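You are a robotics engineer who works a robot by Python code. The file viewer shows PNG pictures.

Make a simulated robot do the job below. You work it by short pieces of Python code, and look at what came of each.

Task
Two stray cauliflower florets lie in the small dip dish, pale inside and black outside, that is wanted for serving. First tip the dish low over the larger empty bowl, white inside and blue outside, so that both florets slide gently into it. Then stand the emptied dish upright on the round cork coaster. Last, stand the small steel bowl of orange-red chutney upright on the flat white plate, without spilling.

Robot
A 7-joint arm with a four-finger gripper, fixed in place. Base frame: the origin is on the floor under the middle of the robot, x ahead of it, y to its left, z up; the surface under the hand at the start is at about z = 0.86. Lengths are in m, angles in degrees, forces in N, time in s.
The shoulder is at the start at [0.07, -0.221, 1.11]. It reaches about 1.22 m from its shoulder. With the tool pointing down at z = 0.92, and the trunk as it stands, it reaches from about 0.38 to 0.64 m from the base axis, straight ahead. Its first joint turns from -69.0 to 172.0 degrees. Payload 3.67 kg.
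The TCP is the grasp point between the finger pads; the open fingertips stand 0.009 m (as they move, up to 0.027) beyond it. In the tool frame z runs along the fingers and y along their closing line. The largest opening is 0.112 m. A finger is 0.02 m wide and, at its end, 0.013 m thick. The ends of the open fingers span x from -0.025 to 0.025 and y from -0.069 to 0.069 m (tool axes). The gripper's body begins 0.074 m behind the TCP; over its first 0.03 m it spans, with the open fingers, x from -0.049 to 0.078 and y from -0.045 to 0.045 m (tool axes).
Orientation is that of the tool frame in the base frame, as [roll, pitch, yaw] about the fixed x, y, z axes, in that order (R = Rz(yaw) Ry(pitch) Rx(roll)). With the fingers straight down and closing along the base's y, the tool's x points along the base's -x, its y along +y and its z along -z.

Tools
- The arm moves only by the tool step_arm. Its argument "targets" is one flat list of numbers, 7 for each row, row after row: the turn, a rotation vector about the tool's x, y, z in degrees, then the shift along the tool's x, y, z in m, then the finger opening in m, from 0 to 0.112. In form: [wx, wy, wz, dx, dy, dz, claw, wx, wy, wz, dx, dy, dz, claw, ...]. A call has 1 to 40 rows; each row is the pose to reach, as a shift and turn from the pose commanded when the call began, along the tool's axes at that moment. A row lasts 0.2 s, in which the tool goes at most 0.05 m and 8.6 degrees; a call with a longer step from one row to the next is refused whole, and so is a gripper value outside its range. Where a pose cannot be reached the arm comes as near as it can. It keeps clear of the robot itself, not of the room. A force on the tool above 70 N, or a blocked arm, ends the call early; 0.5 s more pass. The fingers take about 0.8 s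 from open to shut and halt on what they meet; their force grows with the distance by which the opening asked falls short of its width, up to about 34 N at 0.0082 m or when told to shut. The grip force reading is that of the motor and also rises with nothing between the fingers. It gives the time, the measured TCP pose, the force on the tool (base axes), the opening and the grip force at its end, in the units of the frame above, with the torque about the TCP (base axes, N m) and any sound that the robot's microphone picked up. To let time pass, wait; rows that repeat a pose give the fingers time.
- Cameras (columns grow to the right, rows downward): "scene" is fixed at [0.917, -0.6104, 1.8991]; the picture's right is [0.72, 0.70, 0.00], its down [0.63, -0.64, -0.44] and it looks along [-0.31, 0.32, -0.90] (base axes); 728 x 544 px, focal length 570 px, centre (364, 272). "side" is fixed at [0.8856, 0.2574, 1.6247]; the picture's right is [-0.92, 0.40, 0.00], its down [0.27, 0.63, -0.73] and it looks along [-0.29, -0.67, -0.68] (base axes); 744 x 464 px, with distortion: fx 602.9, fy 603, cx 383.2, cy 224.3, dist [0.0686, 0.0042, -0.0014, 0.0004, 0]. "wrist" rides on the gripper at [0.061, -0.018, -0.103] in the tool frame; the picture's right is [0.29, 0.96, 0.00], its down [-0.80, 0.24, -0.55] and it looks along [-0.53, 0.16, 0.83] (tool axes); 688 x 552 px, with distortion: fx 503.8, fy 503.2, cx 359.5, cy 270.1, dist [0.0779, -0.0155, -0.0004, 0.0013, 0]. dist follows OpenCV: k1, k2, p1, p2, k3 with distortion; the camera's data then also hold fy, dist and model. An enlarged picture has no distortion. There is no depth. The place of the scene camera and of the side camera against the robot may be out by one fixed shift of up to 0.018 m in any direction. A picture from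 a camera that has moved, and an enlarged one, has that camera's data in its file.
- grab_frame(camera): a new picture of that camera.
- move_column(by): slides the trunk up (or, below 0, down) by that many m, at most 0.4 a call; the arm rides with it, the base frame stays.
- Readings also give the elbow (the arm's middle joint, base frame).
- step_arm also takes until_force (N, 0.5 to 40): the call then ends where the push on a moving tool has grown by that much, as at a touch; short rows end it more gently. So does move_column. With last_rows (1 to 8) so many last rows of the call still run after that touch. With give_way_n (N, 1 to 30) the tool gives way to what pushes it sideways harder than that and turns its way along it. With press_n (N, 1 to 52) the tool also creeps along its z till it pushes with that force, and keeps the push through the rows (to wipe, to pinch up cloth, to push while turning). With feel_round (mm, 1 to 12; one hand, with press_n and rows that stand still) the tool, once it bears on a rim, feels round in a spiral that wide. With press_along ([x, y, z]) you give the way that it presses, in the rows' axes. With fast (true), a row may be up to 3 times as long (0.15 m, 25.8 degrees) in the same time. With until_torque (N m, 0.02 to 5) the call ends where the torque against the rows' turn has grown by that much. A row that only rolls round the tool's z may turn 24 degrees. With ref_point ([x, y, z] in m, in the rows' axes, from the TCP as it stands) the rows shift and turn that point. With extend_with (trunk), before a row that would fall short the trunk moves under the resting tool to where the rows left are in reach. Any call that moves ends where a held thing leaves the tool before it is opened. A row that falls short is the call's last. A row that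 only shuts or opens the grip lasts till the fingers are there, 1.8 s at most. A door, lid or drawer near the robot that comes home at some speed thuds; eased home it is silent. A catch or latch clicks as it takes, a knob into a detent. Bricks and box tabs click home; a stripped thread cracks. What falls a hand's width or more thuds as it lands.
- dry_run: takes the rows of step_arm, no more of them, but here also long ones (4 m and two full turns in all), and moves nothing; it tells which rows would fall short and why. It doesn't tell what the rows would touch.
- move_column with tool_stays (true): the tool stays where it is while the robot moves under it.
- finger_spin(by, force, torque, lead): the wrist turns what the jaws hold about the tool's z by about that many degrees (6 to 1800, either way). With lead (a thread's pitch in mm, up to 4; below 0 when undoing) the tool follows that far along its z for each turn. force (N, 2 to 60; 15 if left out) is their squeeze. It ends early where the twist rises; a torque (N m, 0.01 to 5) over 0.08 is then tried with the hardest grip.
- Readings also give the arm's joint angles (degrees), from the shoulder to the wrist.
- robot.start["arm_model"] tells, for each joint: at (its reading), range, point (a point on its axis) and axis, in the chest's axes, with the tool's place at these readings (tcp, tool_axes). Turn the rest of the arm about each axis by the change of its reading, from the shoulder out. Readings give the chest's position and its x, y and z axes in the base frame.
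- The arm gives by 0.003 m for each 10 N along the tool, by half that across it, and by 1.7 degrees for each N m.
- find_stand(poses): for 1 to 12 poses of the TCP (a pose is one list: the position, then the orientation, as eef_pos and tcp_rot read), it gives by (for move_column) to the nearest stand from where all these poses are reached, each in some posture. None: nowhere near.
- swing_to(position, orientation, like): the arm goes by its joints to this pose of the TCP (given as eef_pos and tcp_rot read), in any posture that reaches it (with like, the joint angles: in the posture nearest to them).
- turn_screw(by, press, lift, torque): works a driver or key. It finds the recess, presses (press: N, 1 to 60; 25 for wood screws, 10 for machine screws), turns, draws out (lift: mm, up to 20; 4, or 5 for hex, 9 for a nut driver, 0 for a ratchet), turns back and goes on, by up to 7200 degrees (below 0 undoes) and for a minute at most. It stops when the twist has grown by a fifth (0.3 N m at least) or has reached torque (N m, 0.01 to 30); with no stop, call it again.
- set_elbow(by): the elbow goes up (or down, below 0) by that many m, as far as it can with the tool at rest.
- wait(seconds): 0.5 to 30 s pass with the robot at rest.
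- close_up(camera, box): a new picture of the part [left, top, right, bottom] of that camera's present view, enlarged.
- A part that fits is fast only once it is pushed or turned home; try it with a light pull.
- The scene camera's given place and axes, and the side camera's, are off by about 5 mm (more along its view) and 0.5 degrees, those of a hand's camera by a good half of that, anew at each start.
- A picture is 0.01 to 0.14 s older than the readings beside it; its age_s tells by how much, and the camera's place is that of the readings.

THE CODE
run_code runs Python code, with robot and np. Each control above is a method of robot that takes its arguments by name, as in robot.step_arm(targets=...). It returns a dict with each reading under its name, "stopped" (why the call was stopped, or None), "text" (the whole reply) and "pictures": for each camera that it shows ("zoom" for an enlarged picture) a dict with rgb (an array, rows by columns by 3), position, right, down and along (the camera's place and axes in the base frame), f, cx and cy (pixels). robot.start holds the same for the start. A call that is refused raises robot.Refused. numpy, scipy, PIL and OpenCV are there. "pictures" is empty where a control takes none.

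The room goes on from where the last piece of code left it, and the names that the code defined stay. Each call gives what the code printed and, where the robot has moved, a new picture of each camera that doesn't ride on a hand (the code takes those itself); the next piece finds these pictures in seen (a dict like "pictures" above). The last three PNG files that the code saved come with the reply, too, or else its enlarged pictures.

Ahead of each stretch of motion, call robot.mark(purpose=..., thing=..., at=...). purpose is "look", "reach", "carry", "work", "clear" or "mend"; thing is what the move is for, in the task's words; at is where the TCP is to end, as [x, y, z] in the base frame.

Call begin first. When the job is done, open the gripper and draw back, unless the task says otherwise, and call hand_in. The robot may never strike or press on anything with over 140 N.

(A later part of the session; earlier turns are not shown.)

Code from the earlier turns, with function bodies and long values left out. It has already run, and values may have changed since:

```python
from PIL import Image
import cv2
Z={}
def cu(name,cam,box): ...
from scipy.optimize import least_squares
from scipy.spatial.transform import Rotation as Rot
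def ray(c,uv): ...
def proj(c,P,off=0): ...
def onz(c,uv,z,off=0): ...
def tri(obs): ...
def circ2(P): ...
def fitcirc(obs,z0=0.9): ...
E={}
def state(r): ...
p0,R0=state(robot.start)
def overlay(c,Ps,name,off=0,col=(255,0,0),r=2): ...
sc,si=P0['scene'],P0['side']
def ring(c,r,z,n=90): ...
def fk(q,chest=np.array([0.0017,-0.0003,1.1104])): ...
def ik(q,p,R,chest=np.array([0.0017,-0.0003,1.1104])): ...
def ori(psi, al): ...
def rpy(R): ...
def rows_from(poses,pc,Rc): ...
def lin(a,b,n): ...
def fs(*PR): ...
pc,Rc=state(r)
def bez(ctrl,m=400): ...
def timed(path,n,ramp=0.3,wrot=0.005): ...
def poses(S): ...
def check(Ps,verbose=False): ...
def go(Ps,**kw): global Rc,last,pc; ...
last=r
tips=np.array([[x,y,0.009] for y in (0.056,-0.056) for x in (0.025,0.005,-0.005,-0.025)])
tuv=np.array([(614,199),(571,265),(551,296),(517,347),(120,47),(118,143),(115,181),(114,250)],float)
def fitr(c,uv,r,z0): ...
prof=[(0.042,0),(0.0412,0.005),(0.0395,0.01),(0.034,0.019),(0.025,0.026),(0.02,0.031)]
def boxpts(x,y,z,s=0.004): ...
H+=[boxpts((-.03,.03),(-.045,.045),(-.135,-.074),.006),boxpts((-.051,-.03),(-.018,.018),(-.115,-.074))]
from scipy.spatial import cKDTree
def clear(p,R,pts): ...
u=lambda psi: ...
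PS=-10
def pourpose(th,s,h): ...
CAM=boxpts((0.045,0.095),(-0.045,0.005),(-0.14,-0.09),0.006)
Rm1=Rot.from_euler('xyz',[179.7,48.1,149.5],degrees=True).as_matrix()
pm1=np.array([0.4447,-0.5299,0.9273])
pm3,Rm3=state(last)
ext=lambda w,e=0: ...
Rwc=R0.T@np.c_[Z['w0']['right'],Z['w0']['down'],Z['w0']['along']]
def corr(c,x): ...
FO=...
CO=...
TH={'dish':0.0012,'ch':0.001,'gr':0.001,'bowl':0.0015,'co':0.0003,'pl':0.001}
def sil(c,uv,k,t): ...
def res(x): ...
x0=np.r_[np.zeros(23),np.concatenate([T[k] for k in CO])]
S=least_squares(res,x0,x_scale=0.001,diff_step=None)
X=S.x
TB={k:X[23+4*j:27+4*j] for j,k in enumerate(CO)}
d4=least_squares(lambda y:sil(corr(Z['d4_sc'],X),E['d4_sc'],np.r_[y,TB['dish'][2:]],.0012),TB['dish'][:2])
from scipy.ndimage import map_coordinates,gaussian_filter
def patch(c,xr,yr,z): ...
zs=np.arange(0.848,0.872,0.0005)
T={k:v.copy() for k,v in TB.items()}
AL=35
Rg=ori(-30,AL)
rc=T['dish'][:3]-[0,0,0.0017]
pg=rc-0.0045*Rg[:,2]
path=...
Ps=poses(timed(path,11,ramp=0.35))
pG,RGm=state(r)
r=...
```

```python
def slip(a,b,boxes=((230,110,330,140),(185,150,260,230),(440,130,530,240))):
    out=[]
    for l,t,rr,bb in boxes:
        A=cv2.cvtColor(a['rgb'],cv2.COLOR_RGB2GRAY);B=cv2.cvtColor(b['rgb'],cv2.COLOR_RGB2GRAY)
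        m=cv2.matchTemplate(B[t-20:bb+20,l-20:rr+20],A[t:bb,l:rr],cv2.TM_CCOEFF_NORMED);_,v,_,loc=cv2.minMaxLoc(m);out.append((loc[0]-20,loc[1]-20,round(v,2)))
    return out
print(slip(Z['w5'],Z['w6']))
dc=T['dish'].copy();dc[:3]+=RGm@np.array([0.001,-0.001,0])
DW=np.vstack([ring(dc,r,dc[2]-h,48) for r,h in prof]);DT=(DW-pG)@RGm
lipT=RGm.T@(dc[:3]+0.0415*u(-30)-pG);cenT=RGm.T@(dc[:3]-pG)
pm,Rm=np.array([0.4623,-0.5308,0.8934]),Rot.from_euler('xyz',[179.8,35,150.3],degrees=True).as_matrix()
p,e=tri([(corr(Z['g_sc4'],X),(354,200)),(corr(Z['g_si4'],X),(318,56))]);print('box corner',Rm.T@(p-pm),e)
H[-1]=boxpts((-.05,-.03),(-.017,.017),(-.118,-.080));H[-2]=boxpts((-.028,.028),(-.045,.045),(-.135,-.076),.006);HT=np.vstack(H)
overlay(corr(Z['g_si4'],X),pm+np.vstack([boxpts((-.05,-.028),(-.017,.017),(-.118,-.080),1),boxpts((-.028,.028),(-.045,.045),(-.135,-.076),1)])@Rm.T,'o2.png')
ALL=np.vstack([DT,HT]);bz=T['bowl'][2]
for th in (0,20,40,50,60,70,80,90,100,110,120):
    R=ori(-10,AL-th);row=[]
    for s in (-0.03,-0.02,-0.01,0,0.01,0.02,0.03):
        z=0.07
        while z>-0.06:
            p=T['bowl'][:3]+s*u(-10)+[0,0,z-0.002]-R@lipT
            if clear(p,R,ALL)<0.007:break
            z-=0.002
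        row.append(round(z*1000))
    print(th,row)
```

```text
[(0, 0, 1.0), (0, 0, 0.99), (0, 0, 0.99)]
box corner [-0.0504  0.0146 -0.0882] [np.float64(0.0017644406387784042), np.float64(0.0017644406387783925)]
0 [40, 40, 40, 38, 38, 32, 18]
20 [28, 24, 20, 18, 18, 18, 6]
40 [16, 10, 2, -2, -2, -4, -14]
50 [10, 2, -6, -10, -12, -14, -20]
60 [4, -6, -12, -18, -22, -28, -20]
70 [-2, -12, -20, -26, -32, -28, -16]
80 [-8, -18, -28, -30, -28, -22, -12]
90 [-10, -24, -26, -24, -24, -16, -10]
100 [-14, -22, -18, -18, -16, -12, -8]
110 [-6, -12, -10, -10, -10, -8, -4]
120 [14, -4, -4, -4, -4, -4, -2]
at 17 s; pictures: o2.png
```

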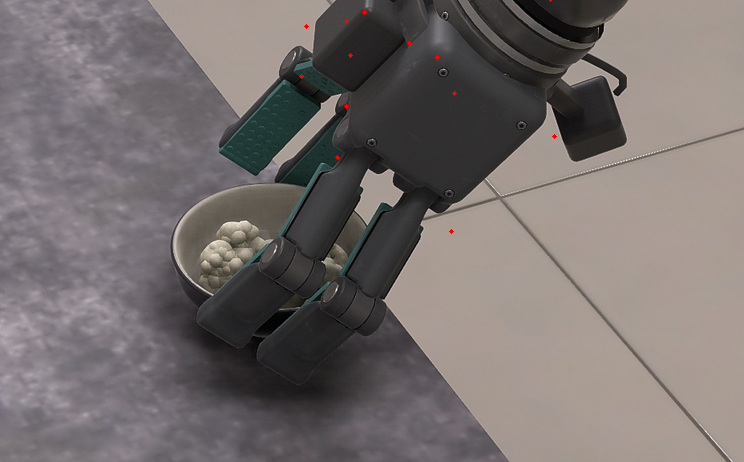

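```python
WG=0.075
def pourpose(th,s,h):
    R=ori(PS,AL-th);p=T['bowl'][:3]+s*u(PS)+[0,0,h]-R@lipT
    return [*p,PS,AL-th,WG]
e0=pourpose(10,0.012,0.041)
path=bez([[*pc,-30,AL,WG],[0.49,-0.50,0.925,-27,AL,WG],[0.535,-0.42,1.01,-19,AL,WG],e0])
Ps=poses(timed(path,15,ramp=0.35))
print([float(round(clear(p,R,ALL),3)) for p,R,_ in Ps])
if check(Ps,True) and min(clear(p,R,ALL) for p,R,_ in Ps)>0.012:
    robot.mark(purpose='carry',thing='small dip dish with two florets',at=[float(x) for x in e0[:3]])
    r=go(Ps)
    Z['w7']=robot.grab_frame(camera='wrist')['pictures']['wrist'];print(slip(Z['w5'],Z['w7']))
    overlay(corr(Z['w7'],X),ring(T['bowl'],0.073,T['bowl'][2])[np.r_[-20:20]],'w7.png',r=1)
    cu('g_si3','side',[335,190,520,335]);cu('g_sc3','scene',[295,215,430,345])
```

```text
[0.138, 0.129, 0.115, 0.099, 0.078, 0.057, 0.038, 0.025, 0.022, 0.021, 0.022, 0.023, 0.024, 0.022, 0.021]
[ 0.4653 -0.5273  0.9056] [131.  59. -14. 133.   3.  52. -36.] 0.0
[ 0.4714 -0.5197  0.9115] [131.  58. -13. 133.   4.  52. -37.] 0.0
[ 0.4802 -0.5076  0.9213] [132.  56. -12. 134.   5.  52. -37.] 0.0
[ 0.4906 -0.4917  0.9337] [132.  54. -11. 135.   7.  51. -38.] 0.0
[ 0.5019 -0.4729  0.9467] [132.  52.  -9. 136.   9.  51. -38.] 0.0
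[ 0.5134 -0.4528  0.9586] [132.  50.  -7. 136.  11.  50. -39.] 0.0
[ 0.5246 -0.4317  0.9687] [132.  47.  -5. 137.  14.  49. -39.] 0.0
[ 0.5358 -0.4099  0.9767] [132.  44.  -3. 137.  16.  47. -40.] 0.0
[ 0.5469 -0.3876  0.9823] [131.  41.  -1. 137.  19.  46. -40.] 0.0
[ 0.5578 -0.3648  0.9855] [131.  38.   2. 136.  22.  44. -41.] 0.0
[ 0.5681 -0.3426  0.9862] [130.  35.   4. 135.  24.  42. -41.] 0.0
[ 0.577  -0.3228  0.9848] [129.  33.   6. 134.  27.  40. -42.] 0.0
[ 0.5839 -0.3074  0.9826] [128.  30.   7. 133.  29.  38. -42.] 0.0
[ 0.5881 -0.2977  0.9806] [128.  29.   8. 133.  30.  37. -43.] 0.0
[ 0.5896 -0.2944  0.9798] [128.  28.   8. 132.  30.  37. -43.] 0.0
steps [0.0261 2.2237] joint step 3.0 ikerr 0.0 every row is in reach
t: 20.9
eef_pos: [0.5883, -0.2963, 0.9821]
tcp_rot: [179.7, 25.2, 169.7]
wrist_force: [-0.7, -0.3, -1.3]
ft_torque: [-0.02, -0.02, 0.01]
width: 0.0837
grip_force: 30.3
joint angles: [128.1, 28.5, 7.4, 132.7, 29.8, 36.4, -42.3]
elbow: [0.4556, -0.4616, 1.6249]
joints allow a turn about the tool's z of: [270.0, -170.0]
trunk travel left (down, up): [-0.818, 0.022]
chest position: [-0.0009, -0.0018, 1.3699]
chest axes: [[1.0, 0.0, -0.0002], [0.0, 1.0, 0.0006], [0.0002, -0.0006, 1.0]]
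err [-0.0013 -0.0019  0.0023] [ 0.2322 -0.2447 -0.1727]
[(-2, 0, 0.95), (-1, 0, 0.93), (-20, -7, 0.55)]
at 21 s; pictures: scene, side, w7.png, g_si3.png, g_sc3.png
```

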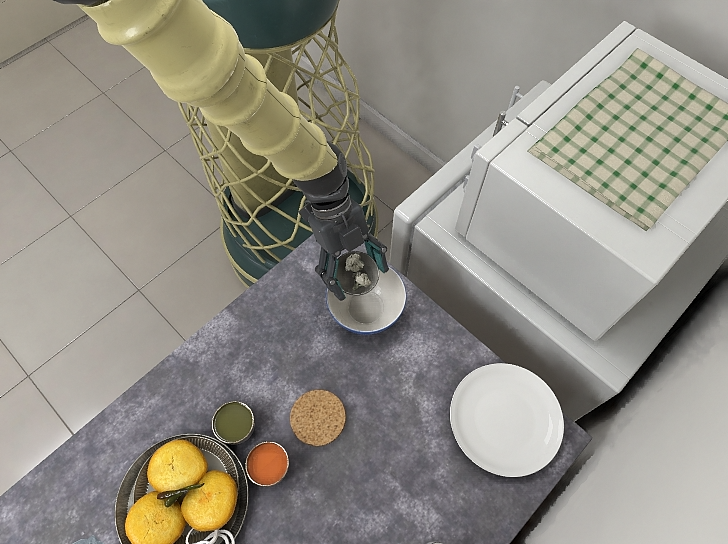

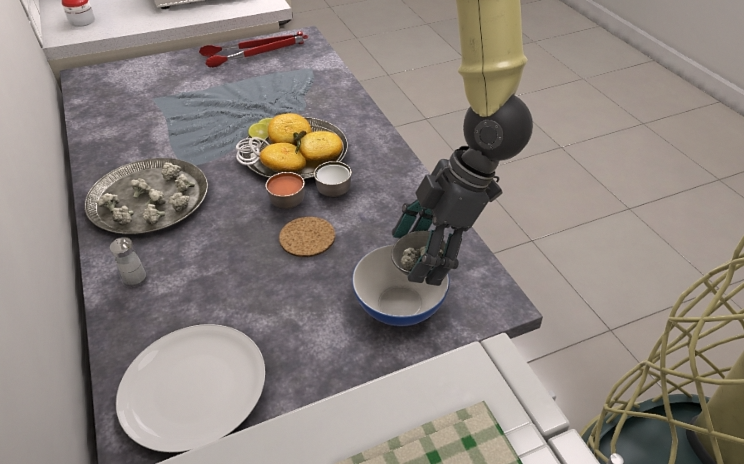

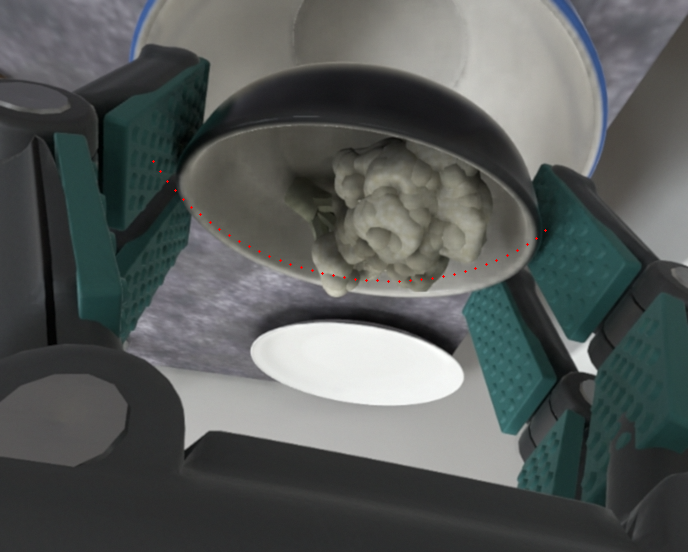

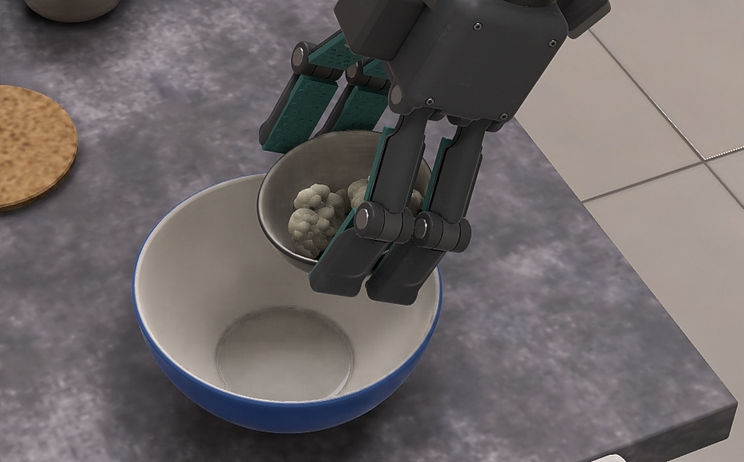

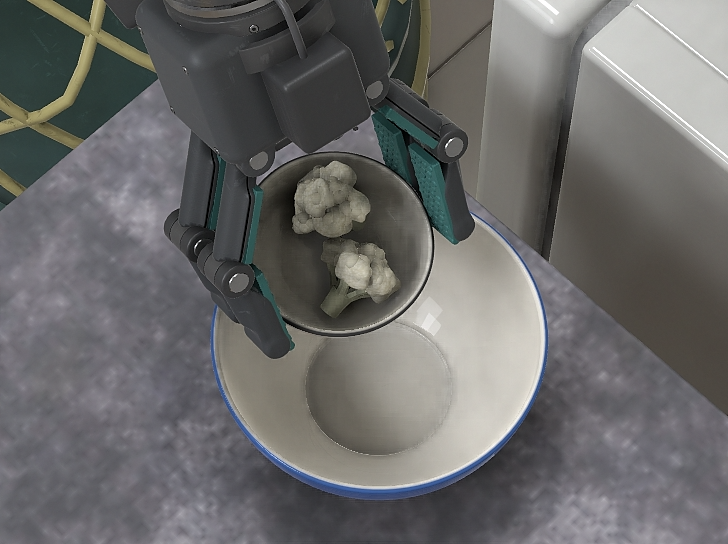

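```python
from scipy.interpolate import PchipInterpolator as PC
tab=np.array([(10,.012,.041),(20,.012,.028),(40,.011,.003),(60,.008,-.018),(70,.004,-.024),(80,-.002,-.026),(90,-.008,-.023),(100,-.012,-.017),(110,-.014,-.009),(120,-.014,-.002)])
fS,fH=PC(tab[:,0],tab[:,1]),PC(tab[:,0],tab[:,2])
def pp(th,psi,dz=0):
    R=ori(psi,AL-th);p=T['bowl'][:3]+float(fS(th))*u(psi)+[0,0,float(fH(th))+dz]-R@lipT
    return [*p,psi,AL-th,WG]
def sim(Ps,q=None):
    q=np.array(last['joint angles'] if q is None else q);Q=[q];me=0
    for p,R,w in Ps:
        q,e=ik(q,p,R,np.array(last['chest position']));Q.append(q);me=max(me,e)
    return np.array(Q),me
for pe in (-10,0,10,20):
    fp=PC([10,55,120],[-10,pe,pe])
    Q,me=sim(poses(np.array([pp(th,float(fp(th))) for th in np.arange(12.5,120.1,2.5)])))
    print(pe,me,np.abs(np.diff(Q,axis=0)).max(0),np.abs(np.diff(Q,axis=0)).sum(0));print(np.round(Q[::4]))
E['bowl_w7']=[(131,55),(137,25),(149,2),(572,2),(595,45),(608,100),(603,150),(593,175)]
print(fitr(corr(Z['w7'],X),E['bowl_w7'],0.0742,0.93),T['bowl'])
```

```text
-10 0.0014571925697586168 [1.1215 5.737  9.4805 1.6983 6.651  5.8653 6.7079] [ 38.2059  54.6122  43.7017  66.135   65.9875 151.4     48.6926]
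[[ 128.   28.    7.  133.   30.   36.  -42.]
 [ 129.   20.    3.  128.   42.   20.  -48.]
 [ 128.    6.   -5.  123.   53.   -0.  -50.]
 [ 125.   -7.  -14.  117.   51.  -21.  -43.]
 [ 120.  -12.  -20.  111.   45.  -36.  -35.]
 [ 116.  -13.  -23.  104.   39.  -49.  -29.]
 [ 112.  -13.  -25.   97.   34.  -61.  -25.]
 [ 108.  -12.  -26.   91.   30.  -73.  -22.]
 [ 104.  -11.  -26.   85.   26.  -84.  -20.]
 [ 100.   -9.  -26.   79.   23.  -95.  -18.]
 [  96.   -8.  -26.   73.   20. -106.  -17.]
 [  94.   -1.  -16.   67.   12. -115.  -10.]]
0 8.350136621309366e-05 [1.1544 3.7988 2.2923 1.6872 2.7108 5.3317 1.7574] [ 39.2021  48.9491  35.4523  65.8249  54.7563 151.0748  39.6459]
[[ 128.   28.    7.  133.   30.   36.  -42.]
 [ 129.   20.    3.  128.   40.   20.  -49.]
 [ 129.    7.   -5.  123.   48.   -0.  -52.]
 [ 125.   -6.  -13.  117.   46.  -20.  -47.]
 [ 120.  -12.  -19.  111.   40.  -35.  -40.]
 [ 116.  -15.  -22.  104.   35.  -47.  -35.]
 [ 111.  -16.  -25.   97.   30.  -59.  -30.]
 [ 107.  -15.  -26.   91.   26.  -71.  -27.]
 [ 103.  -15.  -27.   85.   22.  -82.  -25.]
 [ 100.  -13.  -28.   79.   19.  -93.  -24.]
 [  96.  -12.  -28.   73.   15. -104.  -23.]
 [  92.  -11.  -28.   67.   12. -115.  -23.]]
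10 9.925183585999346e-05 [1.177  3.5108 2.0211 1.6388 2.1817 4.9321 2.1632] [ 39.9353  49.9565  38.235   64.4928  49.4359 147.4844  38.5349]
[[ 128.   28.    7.  133.   30.   36.  -42.]
 [ 130.   20.    2.  128.   38.   19.  -51.]
 [ 129.    7.   -5.  123.   43.   -1.  -54.]
 [ 125.   -5.  -12.  117.   41.  -18.  -51.]
 [ 121.  -12.  -18.  111.   36.  -32.  -46.]
 [ 116.  -16.  -22.  104.   31.  -45.  -40.]
 [ 111.  -18.  -25.   98.   27.  -57.  -36.]
 [ 107.  -18.  -27.   92.   23.  -68.  -32.]
 [ 103.  -18.  -28.   86.   18.  -79.  -30.]
 [  99.  -18.  -29.   80.   15.  -90.  -29.]
 [  95.  -17.  -30.   74.   11. -101.  -28.]
 [  91.  -15.  -31.   68.    7. -111.  -28.]]
20 9.601034323926215e-05 [1.1884 3.2926 1.8242 1.5544 1.6539 4.785  2.6038] [ 40.5193  52.2799  40.9284  62.2178  44.4307 142.5499  38.2618]
[[ 128.   28.    7.  133.   30.   36.  -42.]
 [ 130.   21.    2.  128.   36.   18.  -52.]
 [ 129.    8.   -5.  123.   39.   -1.  -56.]
 [ 125.   -3.  -12.  117.   36.  -17.  -55.]
 [ 121.  -12.  -17.  111.   32.  -30.  -51.]
 [ 116.  -17.  -21.  105.   28.  -42.  -46.]
 [ 112.  -20.  -25.   99.   23.  -53.  -41.]
 [ 107.  -22.  -27.   93.   19.  -64.  -37.]
 [ 103.  -22.  -29.   87.   15.  -75.  -35.]
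 [  99.  -22.  -31.   82.   11.  -86.  -33.]
 [  95.  -21.  -32.   76.    7.  -96.  -33.]
 [  91.  -20.  -34.   70.    3. -106.  -33.]]
[ 0.6188 -0.2987  0.9261  0.0742  0.0002] [ 0.6196 -0.2997  0.929   0.0742]
at 21 s; pictures: none, as the robot has not moved
```

```python
ths=10+np.cumsum([1.5,3.5,5,5.5,5.5,5.5,5.5,5,5,4.5,4,4,3.5,3.5,3,3,3,3,3,2.5,2.5,2,1])
Ps=poses(np.array([pp(th,-10,-0.001) for th in ths]))
print(ths[-1],[float(round(clear(p,R,ALL),4)) for p,R,_ in Ps])
def shots(tag):
    Z['w'+tag]=robot.grab_frame(camera='wrist')['pictures']['wrist'];Image.fromarray(Z['w'+tag]['rgb']).save('w'+tag+'.png')
    cu('si'+tag,'side',[290,190,480,340]);cu('sc'+tag,'scene',[305,235,440,365])
if check(Ps):
    robot.mark(purpose='work',thing='tip the dip dish so the florets slide into the blue bowl',at=[float(x) for x in Ps[-1][0]])
    r=go(Ps);shots('8')
```

```text
94.5 [0.0197, 0.0186, 0.0173, 0.0159, 0.0146, 0.0134, 0.0121, 0.0107, 0.0096, 0.0092, 0.0092, 0.0093, 0.0095, 0.01, 0.0104, 0.0105, 0.0104, 0.0095, 0.0091, 0.0088, 0.0084, 0.0083, 0.0083]
steps [0.0041 5.5   ] joint step 13.1 ikerr 0.0001 every row is in reach
t: 26.3
eef_pos: [0.6148, -0.3007, 0.9511]
tcp_rot: [-179.6, -59.5, 170.1]
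wrist_force: [-0.2, -0.7, -0.8]
ft_torque: [0.02, -0.01, 0.0]
width: 0.0837
grip_force: 30.7
joint angles: [102.7, -9.4, -25.1, 82.3, 23.5, -88.1, -18.6]
elbow: [0.5799, -0.1515, 1.4487]
joints allow a turn about the tool's z of: [100.0, -210.0]
trunk travel left (down, up): [-0.818, 0.022]
chest position: [0.0, 0.0006, 1.3696]
chest axes: [[1.0, 0.0, -0.0003], [0.0, 1.0, 0.0003], [0.0003, -0.0003, 1.0]]
err [-0.0005 -0.0018  0.0005] [-0.2     0.0351  0.4447]
at 26 s; pictures: scene, side, w8.png, si8.png, sc8.png
```

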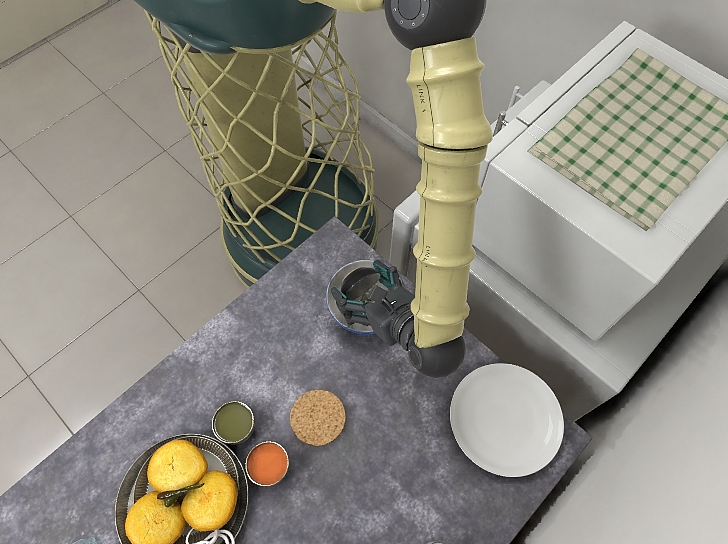

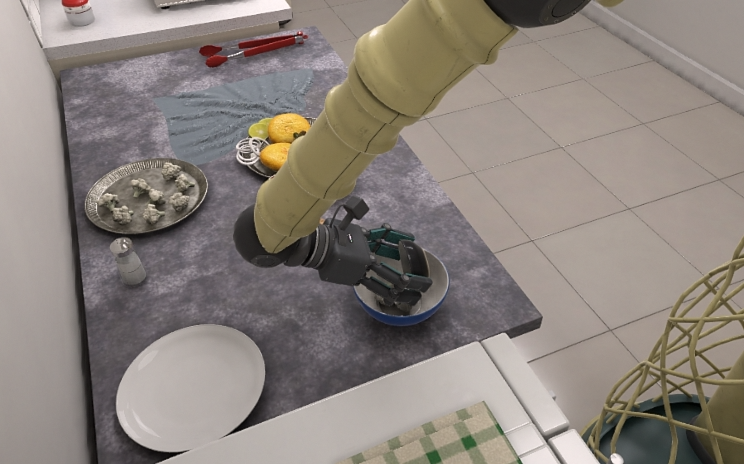

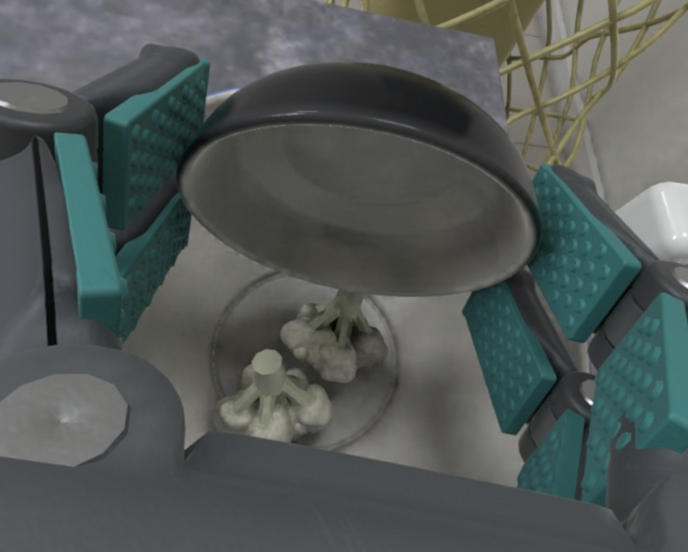

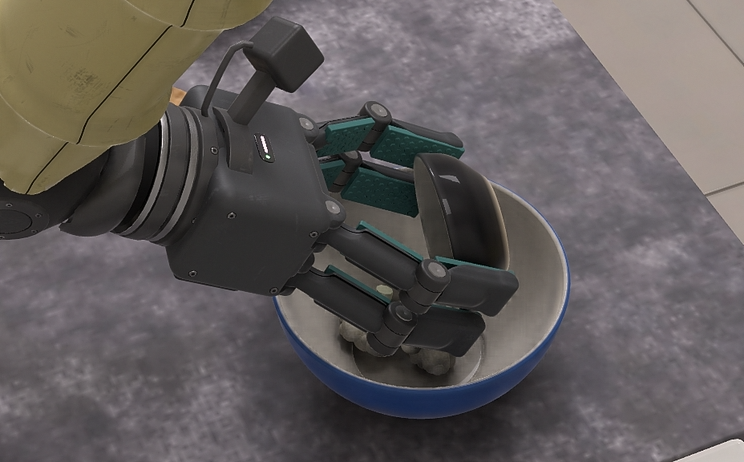

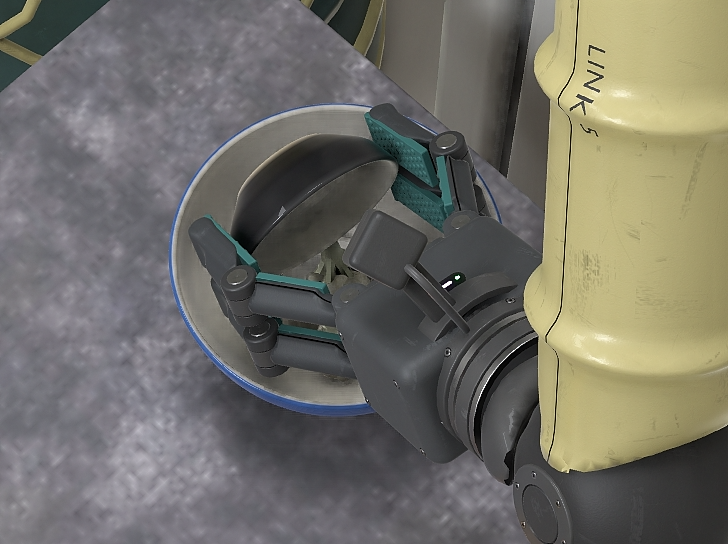

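```python
best=None
for psc in (-25,-10,5):
    Rco=ori(psc,34.9)
    pco=np.r_[T['co'][:2]-(Rco@cenT)[:2],0.899]
    path=bez([[*pc,-10,AL-94.5,WG],[pc[0]-0.003,pc[1],1.02,-10,AL-80,WG],[0.64,-0.35,1.02,(-10+psc)/2,0,WG],[pco[0],pco[1],1.0,psc,34.9,WG],[pco[0],pco[1],pco[2]+0.008,psc,34.9,WG]])
    Ps=poses(timed(path,22,ramp=0.25,wrot=0.003))
    Q,me=sim(Ps);cl=[min(clear(p,R,ALL),clear(p,R,CAM)) for p,R,_ in Ps]
    print(psc,me,np.abs(np.diff(Q,axis=0)).max(0),np.abs(np.diff(Q,axis=0)).sum(),np.round(Q[-1]),np.round(cl,3))
    if psc==-10: best=(Ps,pco,Rco,min(cl),np.abs(np.diff(Q,axis=0)).max())
Ps,pco,Rco,mc,mq=best;psc=-10
if check(Ps) and mc>0.007 and mq<16:
    robot.mark(purpose='carry',thing='emptied dip dish to the cork coaster',at=[float(x) for x in pco])
    r=go(Ps)
    Z['w9']=robot.grab_frame(camera='wrist')['pictures']['wrist']
    overlay(corr(Z['w9'],X),ring(T['co'],0.0496,T['co'][2]),'w9.png',r=1)
    cu('si9','side',[250,160,390,270]);cu('sc9','scene',[260,365,380,465])
```

```text
-25 5.996988891926177e-05 [ 2.876  13.3644  7.9327  3.5791  9.3636 14.6651 10.2409] 448.70507340688187 [118.  49.  10. 110.  28.  37. -53.] [0.011 0.014 0.017 0.023 0.03  0.037 0.037 0.036 0.035 0.036 0.037 0.04  0.043 0.04  0.047 0.06  0.067 0.073 0.076 0.078 0.077 0.076]
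-10 8.554899618800734e-05 [ 3.1127 11.7809  6.1902  3.5775  7.8363 11.289   8.2997] 438.379486629055 [118.  56.  13. 109.  23.  29. -70.] [0.011 0.014 0.016 0.023 0.03  0.037 0.037 0.036 0.035 0.036 0.037 0.04  0.043 0.038 0.042 0.053 0.064 0.069 0.073 0.076 0.077 0.078]
5 6.905649726054354e-05 [3.0183 9.925  4.4082 3.5858 5.7781 8.7727 7.1384] 422.45609836302623 [119.  59.  12. 107.  20.  18. -83.] [0.011 0.014 0.017 0.023 0.03  0.038 0.037 0.036 0.035 0.036 0.037 0.04  0.043 0.037 0.04  0.051 0.065 0.071 0.077 0.081 0.082 0.083]
steps [0.0202 6.8175] joint step 11.8 ikerr 0.0001 every row is in reach
t: 31.8
eef_pos: [0.7028, -0.5108, 0.9079]
tcp_rot: [179.8, 35.0, 170.0]
wrist_force: [0.1, -0.1, -0.1]
ft_torque: [-0.02, 0.01, 0.0]
width: 0.083
grip_force: 30.0
joint angles: [120.1, 51.6, 7.9, 109.4, 16.8, 27.5, -59.2]
elbow: [0.3703, -0.6224, 1.5038]
joints allow a turn about the tool's z of: [280.0, -250.0]
trunk travel left (down, up): [-0.818, 0.022]
chest position: [0.0007, -0.0012, 1.3693]
chest axes: [[1.0, 0.0, -0.0003], [0.0, 1.0, 0.0007], [0.0003, -0.0007, 1.0]]
err [-0.0011 -0.0013  0.0009] [ 0.1441 -0.1269  0.1146]
at 32 s; pictures: scene, side, w9.png, si9.png, sc9.png
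```

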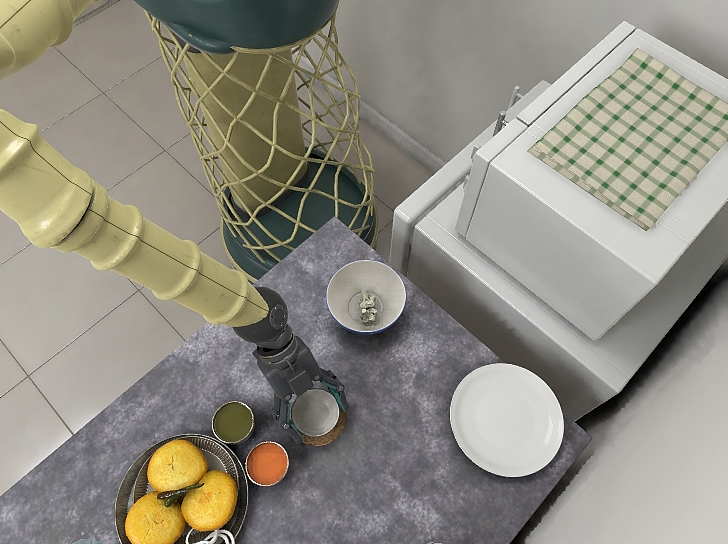

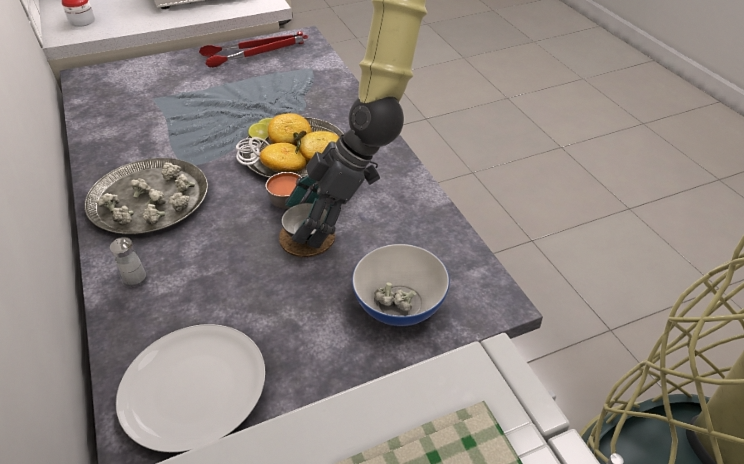

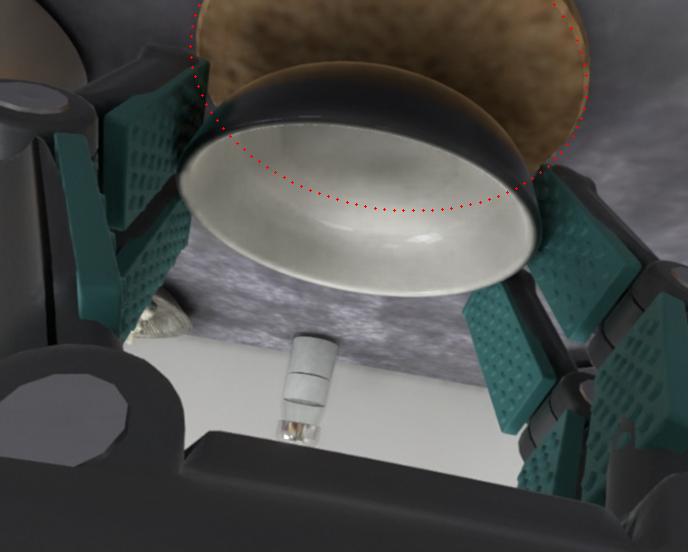

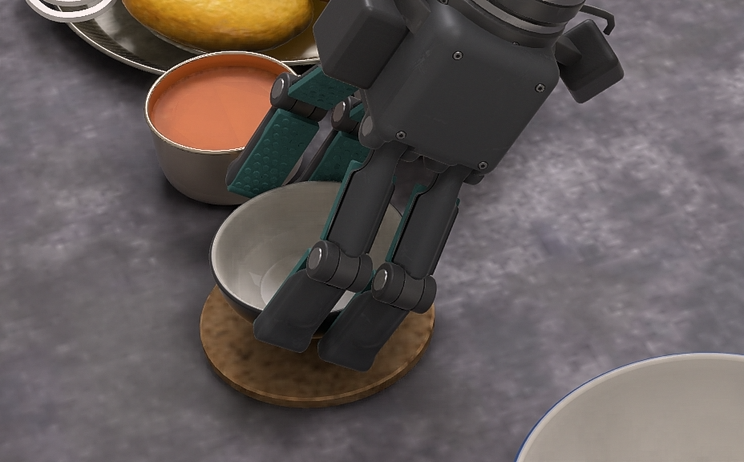

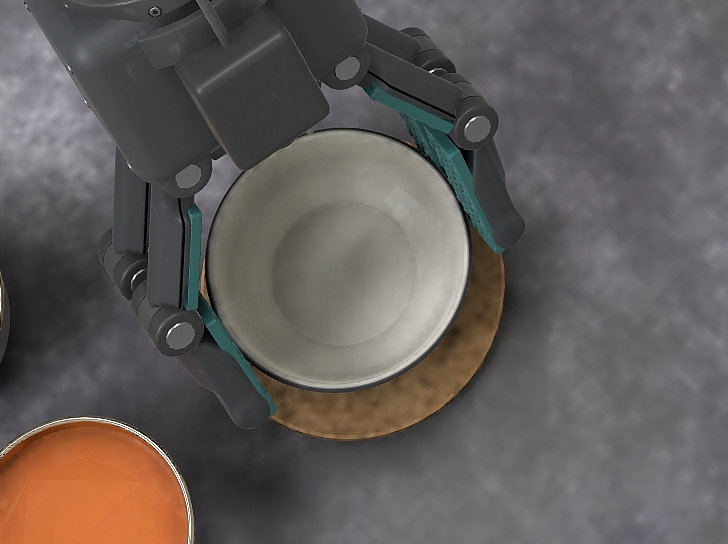

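```python
robot.mark(purpose='carry',thing='emptied dip dish to the cork coaster',at=[float(x) for x in pco])
Ps=[(pc+[0.001*min(1,d/0.006),0.0013*min(1,d/0.006),-d],Rc,WG) for d in (0.003,0.006,0.008,0.0095,0.011,0.012)]
r=go(Ps,until_force=3)
cu('si9','side',[250,160,390,270]);
Z['w10']=robot.grab_frame(camera='wrist')['pictures']['wrist'];Image.fromarray(Z['w10']['rgb']).save('w10.png')
```

```text
t: 33.3
eef_pos: [0.7061, -0.5089, 0.8993]
tcp_rot: [179.8, 35.0, 170.0]
wrist_force: [0.9, 0.3, -0.3]
ft_torque: [0.0, 0.02, 0.01]
width: 0.083
grip_force: 30.0
joint angles: [118.7, 51.6, 8.8, 108.8, 16.3, 27.7, -58.7]
elbow: [0.3734, -0.6248, 1.4962]
joints allow a turn about the tool's z of: [280.0, -250.0]
trunk travel left (down, up): [-0.818, 0.022]
chest position: [0.0006, -0.0012, 1.3693]
chest axes: [[1.0, 0.0, -0.0002], [0.0, 1.0, 0.0007], [0.0002, -0.0007, 1.0]]
stopped in row 5: the force on the tool changed by as much as was asked; the commanded pose now lies on the row's line, as far along as the tool got
STOPPED stopped in row 5: the force on the tool changed by as much as was asked; the commanded pose now lies on the row's line, as far along as the tool got
at 33 s; pictures: scene, side, si9.png, w10.png
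```

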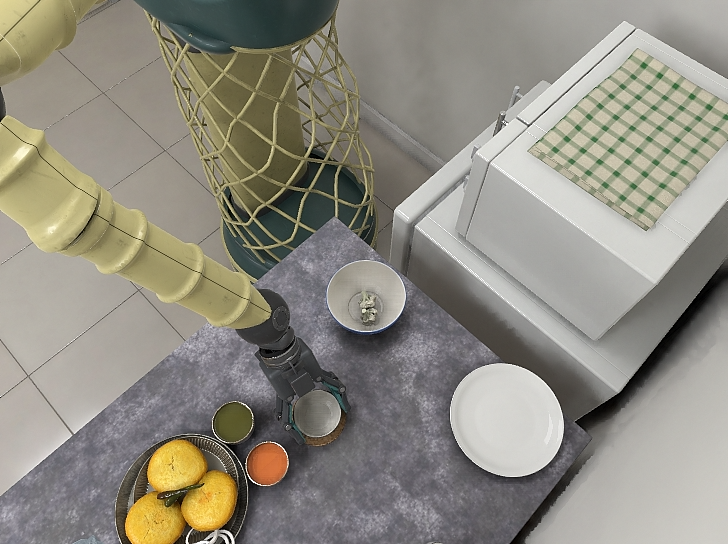

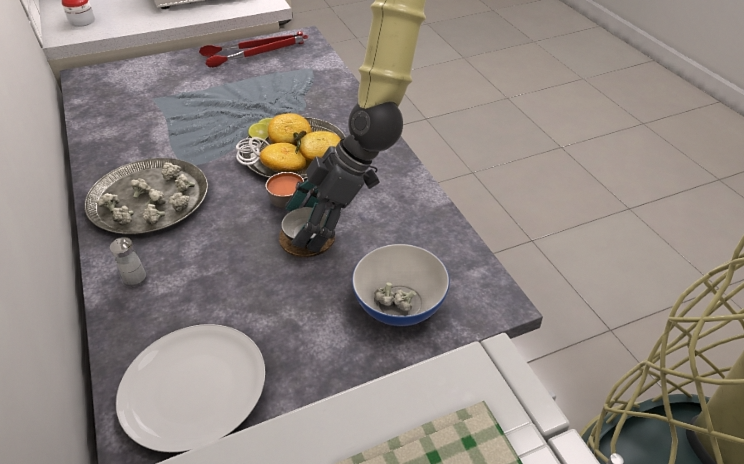

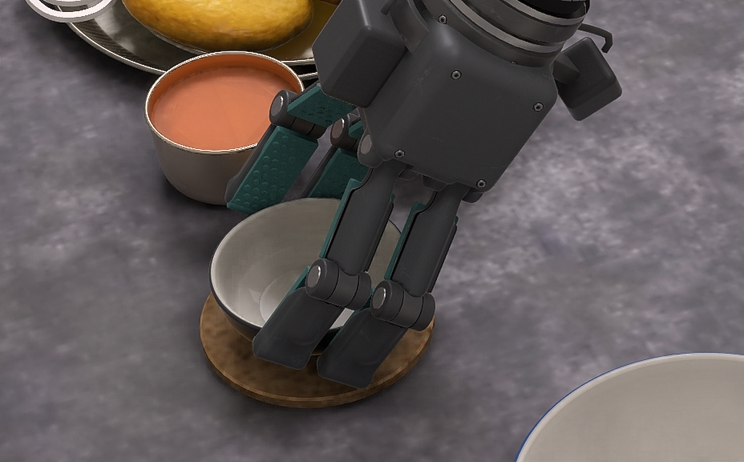

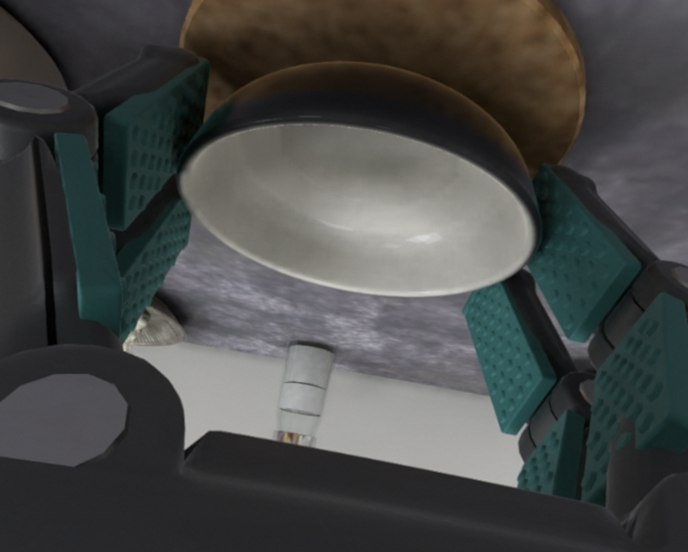

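```python
pm,Rm=state(last);dnow=pm+Rm@cenT;print(dnow)
tr,_=fitcirc([(corr(Z['tr_sc'],X),E['tr_sc']),(corr(Z['tr_si'],X),E['tr_si'])]);print(tr)
OB={'green':ring(T['gr'],0.036,0.899),'dish':ring(dnow,0.042,0.898),'tray':ring(tr,tr[3],tr[2],300),'bun':onz(corr(Z['tr_sc'],X),[(430,277),(470,295),(490,320),(499,350),(497,390),(490,420),(460,470)],0.895)}
for psi in range(10,60,5):
    R=ori(psi,0);F=np.vstack([boxpts((-.025,.025),(sg*.044,sg*.057),(0,0),.002) for sg in (1,-1)])
    W=T['ch'][:3]+F@R.T
    print(psi,{k:round(float(cKDTree(v[:,:2]).query(W[:,:2])[0].min())*1000) for k,v in OB.items()})
```

```text
[ 0.7081 -0.5091  0.8969]
[ 0.6479 -0.7639  0.8742  0.1097]
10 {'green': 35, 'dish': 15, 'tray': 0, 'bun': 2}
15 {'green': 30, 'dish': 13, 'tray': 0, 'bun': 3}
20 {'green': 26, 'dish': 12, 'tray': 0, 'bun': 1}
25 {'green': 22, 'dish': 12, 'tray': 0, 'bun': 5}
30 {'green': 18, 'dish': 12, 'tray': 1, 'bun': 10}
35 {'green': 14, 'dish': 14, 'tray': 1, 'bun': 14}
40 {'green': 9, 'dish': 17, 'tray': 2, 'bun': 17}
45 {'green': 4, 'dish': 20, 'tray': 6, 'bun': 21}
50 {'green': 1, 'dish': 24, 'tray': 11, 'bun': 26}
55 {'green': 1, 'dish': 28, 'tray': 15, 'bun': 31}
at 33 s; pictures: none, as the robot has not moved
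```

```python
robot.mark(purpose='clear',thing='emptied dip dish on the cork coaster',at=[float(x) for x in pc])
r=go([(pc,Rc,0.100)])
PSI=39
pch=np.r_[T['ch'][:2],0.903]
path=bez([[*pc,-10,35,.100],[pc[0]-0.004,pc[1],0.965,-10,35,.100],[pc[0]-0.004,pc[1],0.975,-5,28,.100],[pch[0],pch[1],0.985,PSI,0,.090],[pch[0],pch[1],0.932,PSI,0,.089]])
Ps=poses(timed(path,13,ramp=0.25,wrot=0.002))
def fingers(w): return np.vstack([boxpts((-.025,.025),(sg*w/2,sg*(w/2+.013)),(-0.03,ext(w)),.003) for sg in (1,-1)])
obs=cKDTree(np.vstack(list(OB.values())+[ring(T['ch'],0.036,0.8995)]))
cl=[obs.query(p+np.vstack([fingers(w),CAM])@R.T)[0].min() for p,R,w in Ps];print(np.round(cl,3))
if check(Ps,True) and min(cl)>0.005:
    robot.mark(purpose='reach',thing='small steel bowl of orange-red chutney',at=[float(x) for x in pch])
    r=go(Ps)
    Z['w11']=robot.grab_frame(camera='wrist')['pictures']['wrist']
    overlay(corr(Z['w11'],X),np.vstack([ring(T['ch'],0.035,T['ch'][2]-0.001),ring(tr,tr[3],tr[2],300)[:90]]),'w11.png',r=1)
    cu('si11','side',[230,120,390,270]);cu('sc11','scene',[200,375,360,515])
```

```text
t: 34.0
eef_pos: [0.7048, -0.5085, 0.9005]
tcp_rot: [179.8, 35.0, 170.0]
wrist_force: [0.4, 0.8, 0.1]
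mean force: [-0.02, 0.1, -0.56]
ft_torque: [-0.01, 0.02, -0.01]
width: 0.0998
grip_force: 0.2
joint angles: [118.6, 51.5, 8.8, 108.7, 16.3, 27.6, -58.7]
elbow: [0.3767, -0.6246, 1.4955]
joints allow a turn about the tool's z of: [280.0, -250.0]
trunk travel left (down, up): [-0.818, 0.022]
chest position: [0.0006, -0.0013, 1.3693]
chest axes: [[1.0, 0.0, -0.0003], [0.0, 1.0, 0.0008], [0.0003, -0.0008, 1.0]]
err [-0.0013  0.0004  0.0012] [0. 0. 0.]
[0.008 0.008 0.016 0.031 0.039 0.045 0.049 0.049 0.045 0.04  0.031 0.021 0.016]
[ 0.7058 -0.5089  0.9044] [119.  51.   8. 109.  17.  28. -59.] 0.0
[ 0.705  -0.5091  0.9185] [122.  51.   7. 110.  18.  27. -59.] 0.0
[ 0.704  -0.5114  0.9377] [125.  49.   3. 111.  20.  24. -61.] 0.0
[ 0.7036 -0.5195  0.9541] [129.  45.  -1. 109.  24.  16. -65.] 0.0
[ 0.7039 -0.5322  0.9634] [130.  41.  -6. 107.  26.   6. -69.] 0.0
[ 0.7045 -0.5466  0.9679] [129.  36. -10. 104.  26.  -3. -71.] 0.0
[ 0.7052 -0.5616  0.9694] [128.  32. -14. 100.  24. -12. -72.] 0.0
[ 0.706  -0.5769  0.9686] [126.  30. -16.  96.  21. -18. -73.] 0.0
[ 0.7068 -0.5922  0.9656] [124.  28. -17.  93.  18. -24. -75.] 0.0
[ 0.7076 -0.6072  0.9595] [122.  26. -19.  90.  15. -27. -77.] 0.0
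[ 0.7083 -0.6195  0.949 ] [120.  25. -19.  87.  13. -30. -79.] 0.0
[ 0.7086 -0.6246  0.937 ] [118.  25. -19.  86.  12. -30. -80.] 0.0
[ 0.7086 -0.625   0.932 ] [117.  25. -19.  85.  12. -30. -80.] 0.0
steps [0.0194 7.6194] joint step 10.0 ikerr 0.0 every row is in reach
t: 37.0
eef_pos: [0.7063, -0.6247, 0.9332]
tcp_rot: [179.7, -0.2, -141.0]
wrist_force: [0.5, 0.1, 0.7]
ft_torque: [-0.01, 0.01, 0.01]
width: 0.0882
grip_force: 0.1
joint angles: [117.8, 26.1, -18.0, 85.4, 8.7, -30.0, -77.6]
elbow: [0.4926, -0.4604, 1.5541]
joints allow a turn about the tool's z of: [290.0, -140.0]
trunk travel left (down, up): [-0.818, 0.022]
chest position: [0.0008, -0.0013, 1.3695]
chest axes: [[1.0, 0.0, -0.0003], [0.0, 1.0, 0.0008], [0.0003, -0.0008, 1.0]]
err [-0.0023  0.0003  0.0012] [ 0.1073  0.3442 -0.0005]
at 37 s; pictures: scene, side, w11.png, si11.png, sc11.png
```

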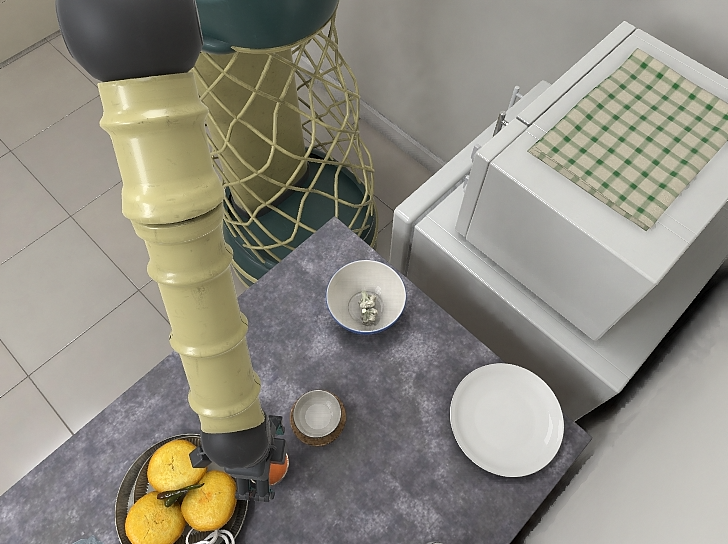

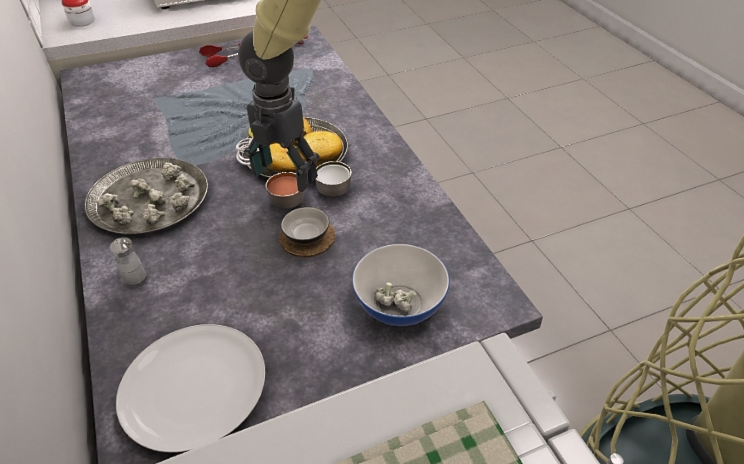

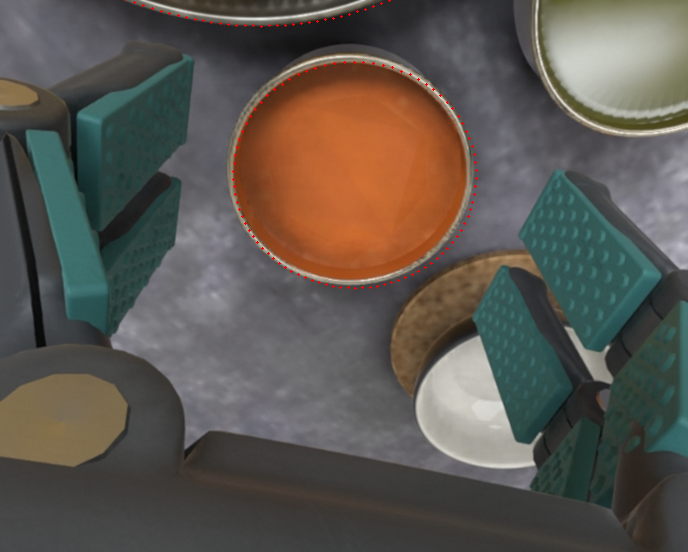

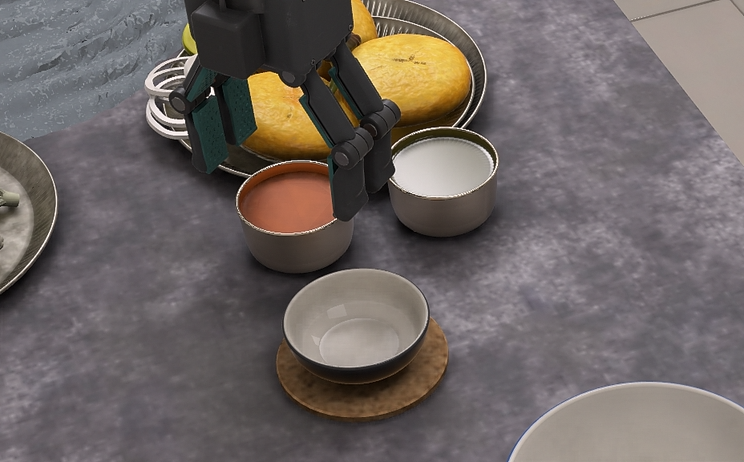

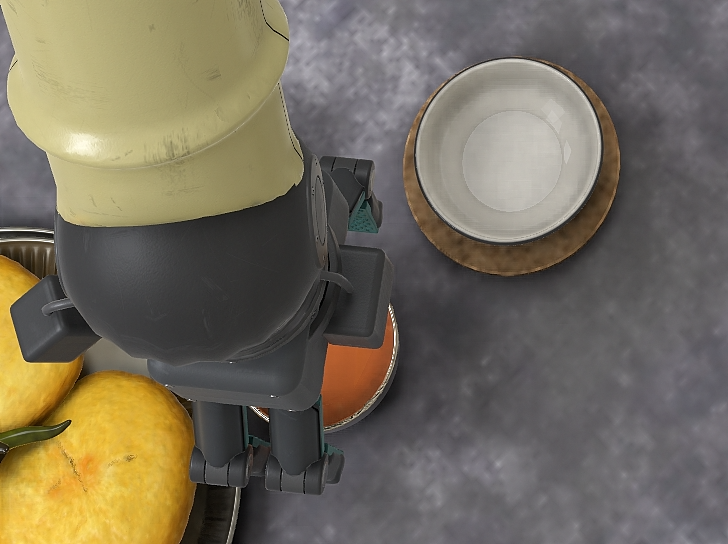

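```python
E['ch_w11']=[(228,167),(238,120),(275,76),(345,54),(410,68),(455,110),(473,170),(460,225),(420,267),(355,286),(290,270),(243,222)]
f=fitr(corr(Z['w11'],X),E['ch_w11'],0.0357,0.9);print(f)
pm,Rm=state(last)
cxy=0.6*f[:2]+0.4*T['ch'][:2];print(cxy)
pch=np.r_[cxy,0.902]
tg=pch-(pm-pc)*0.8
Rl=Rot.from_rotvec(np.radians([-0.1,-0.3,0])).as_matrix()
Ps=[(p,Rl@R,w) for p,R,w in poses(timed(bez([[*pc,PSI,0,.089],[*tg,PSI,0,.089]]),5))]
if check(Ps):
    robot.mark(purpose='reach',thing='small steel bowl of orange-red chutney',at=[float(x) for x in pch])
    r=go(Ps)
    pm,Rm=state(r);print('off',Rm.T@(pch-pm))
    if not r['stopped'] and np.linalg.norm(pch-pm)<0.003:
        r=go([(pc,Rc,0.077),(pc,Rc,0.064)])
    pH,RH=state(r)
    Z['w12']=robot.grab_frame(camera='wrist')['pictures']['wrist'];Image.fromarray(Z['w12']['rgb']).save('w12.png')
    cu('si12','side',[235,135,365,235])
```

```text
[ 0.709  -0.6263  0.8974  0.0357  0.0003]
[ 0.7089 -0.6258]
steps [0.0079 0.3162] joint step 1.0 ikerr 0.0001 every row is in reach
t: 38.5
eef_pos: [0.7094, -0.6252, 0.903]
tcp_rot: [-179.8, -0.3, -141.0]
wrist_force: [0.1, -0.4, 0.5]
ft_torque: [0.0, -0.01, 0.02]
width: 0.0882
grip_force: 0.0
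joint angles: [114.6, 26.7, -16.4, 83.7, 8.7, -28.3, -77.4]
elbow: [0.5008, -0.4655, 1.5285]
joints allow a turn about the tool's z of: [290.0, -140.0]
trunk travel left (down, up): [-0.818, 0.022]
chest position: [0.0006, -0.0011, 1.3695]
chest axes: [[1.0, 0.0, -0.0002], [0.0, 1.0, 0.0007], [0.0002, -0.0007, 1.0]]
err [-0.0013  0.0008  0.002 ] [-0.2442  0.4073 -0.0005]
off [ 0.0008 -0.0001  0.001 ]
t: 40.0
eef_pos: [0.7085, -0.6266, 0.9025]
tcp_rot: [180.0, -0.1, -141.0]
wrist_force: [-0.6, 0.3, 0.4]
mean force: [-0.14, 0.15, -0.19]
ft_torque: [0.0, 0.01, -0.03]
width: 0.0677
grip_force: 13.0
joint angles: [114.5, 26.8, -16.3, 83.5, 8.7, -28.6, -77.4]
elbow: [0.5024, -0.4659, 1.5282]
joints allow a turn about the tool's z of: [290.0, -140.0]
trunk travel left (down, up): [-0.818, 0.022]
chest position: [0.0008, -0.0014, 1.3695]
chest axes: [[1.0, 0.0, -0.0003], [0.0, 1.0, 0.0009], [0.0003, -0.0009, 1.0]]
err [-0.0022 -0.0006  0.0015] [ 0.0371  0.3777 -0.0002]
at 40 s; pictures: scene, side, w12.png, si12.png
```

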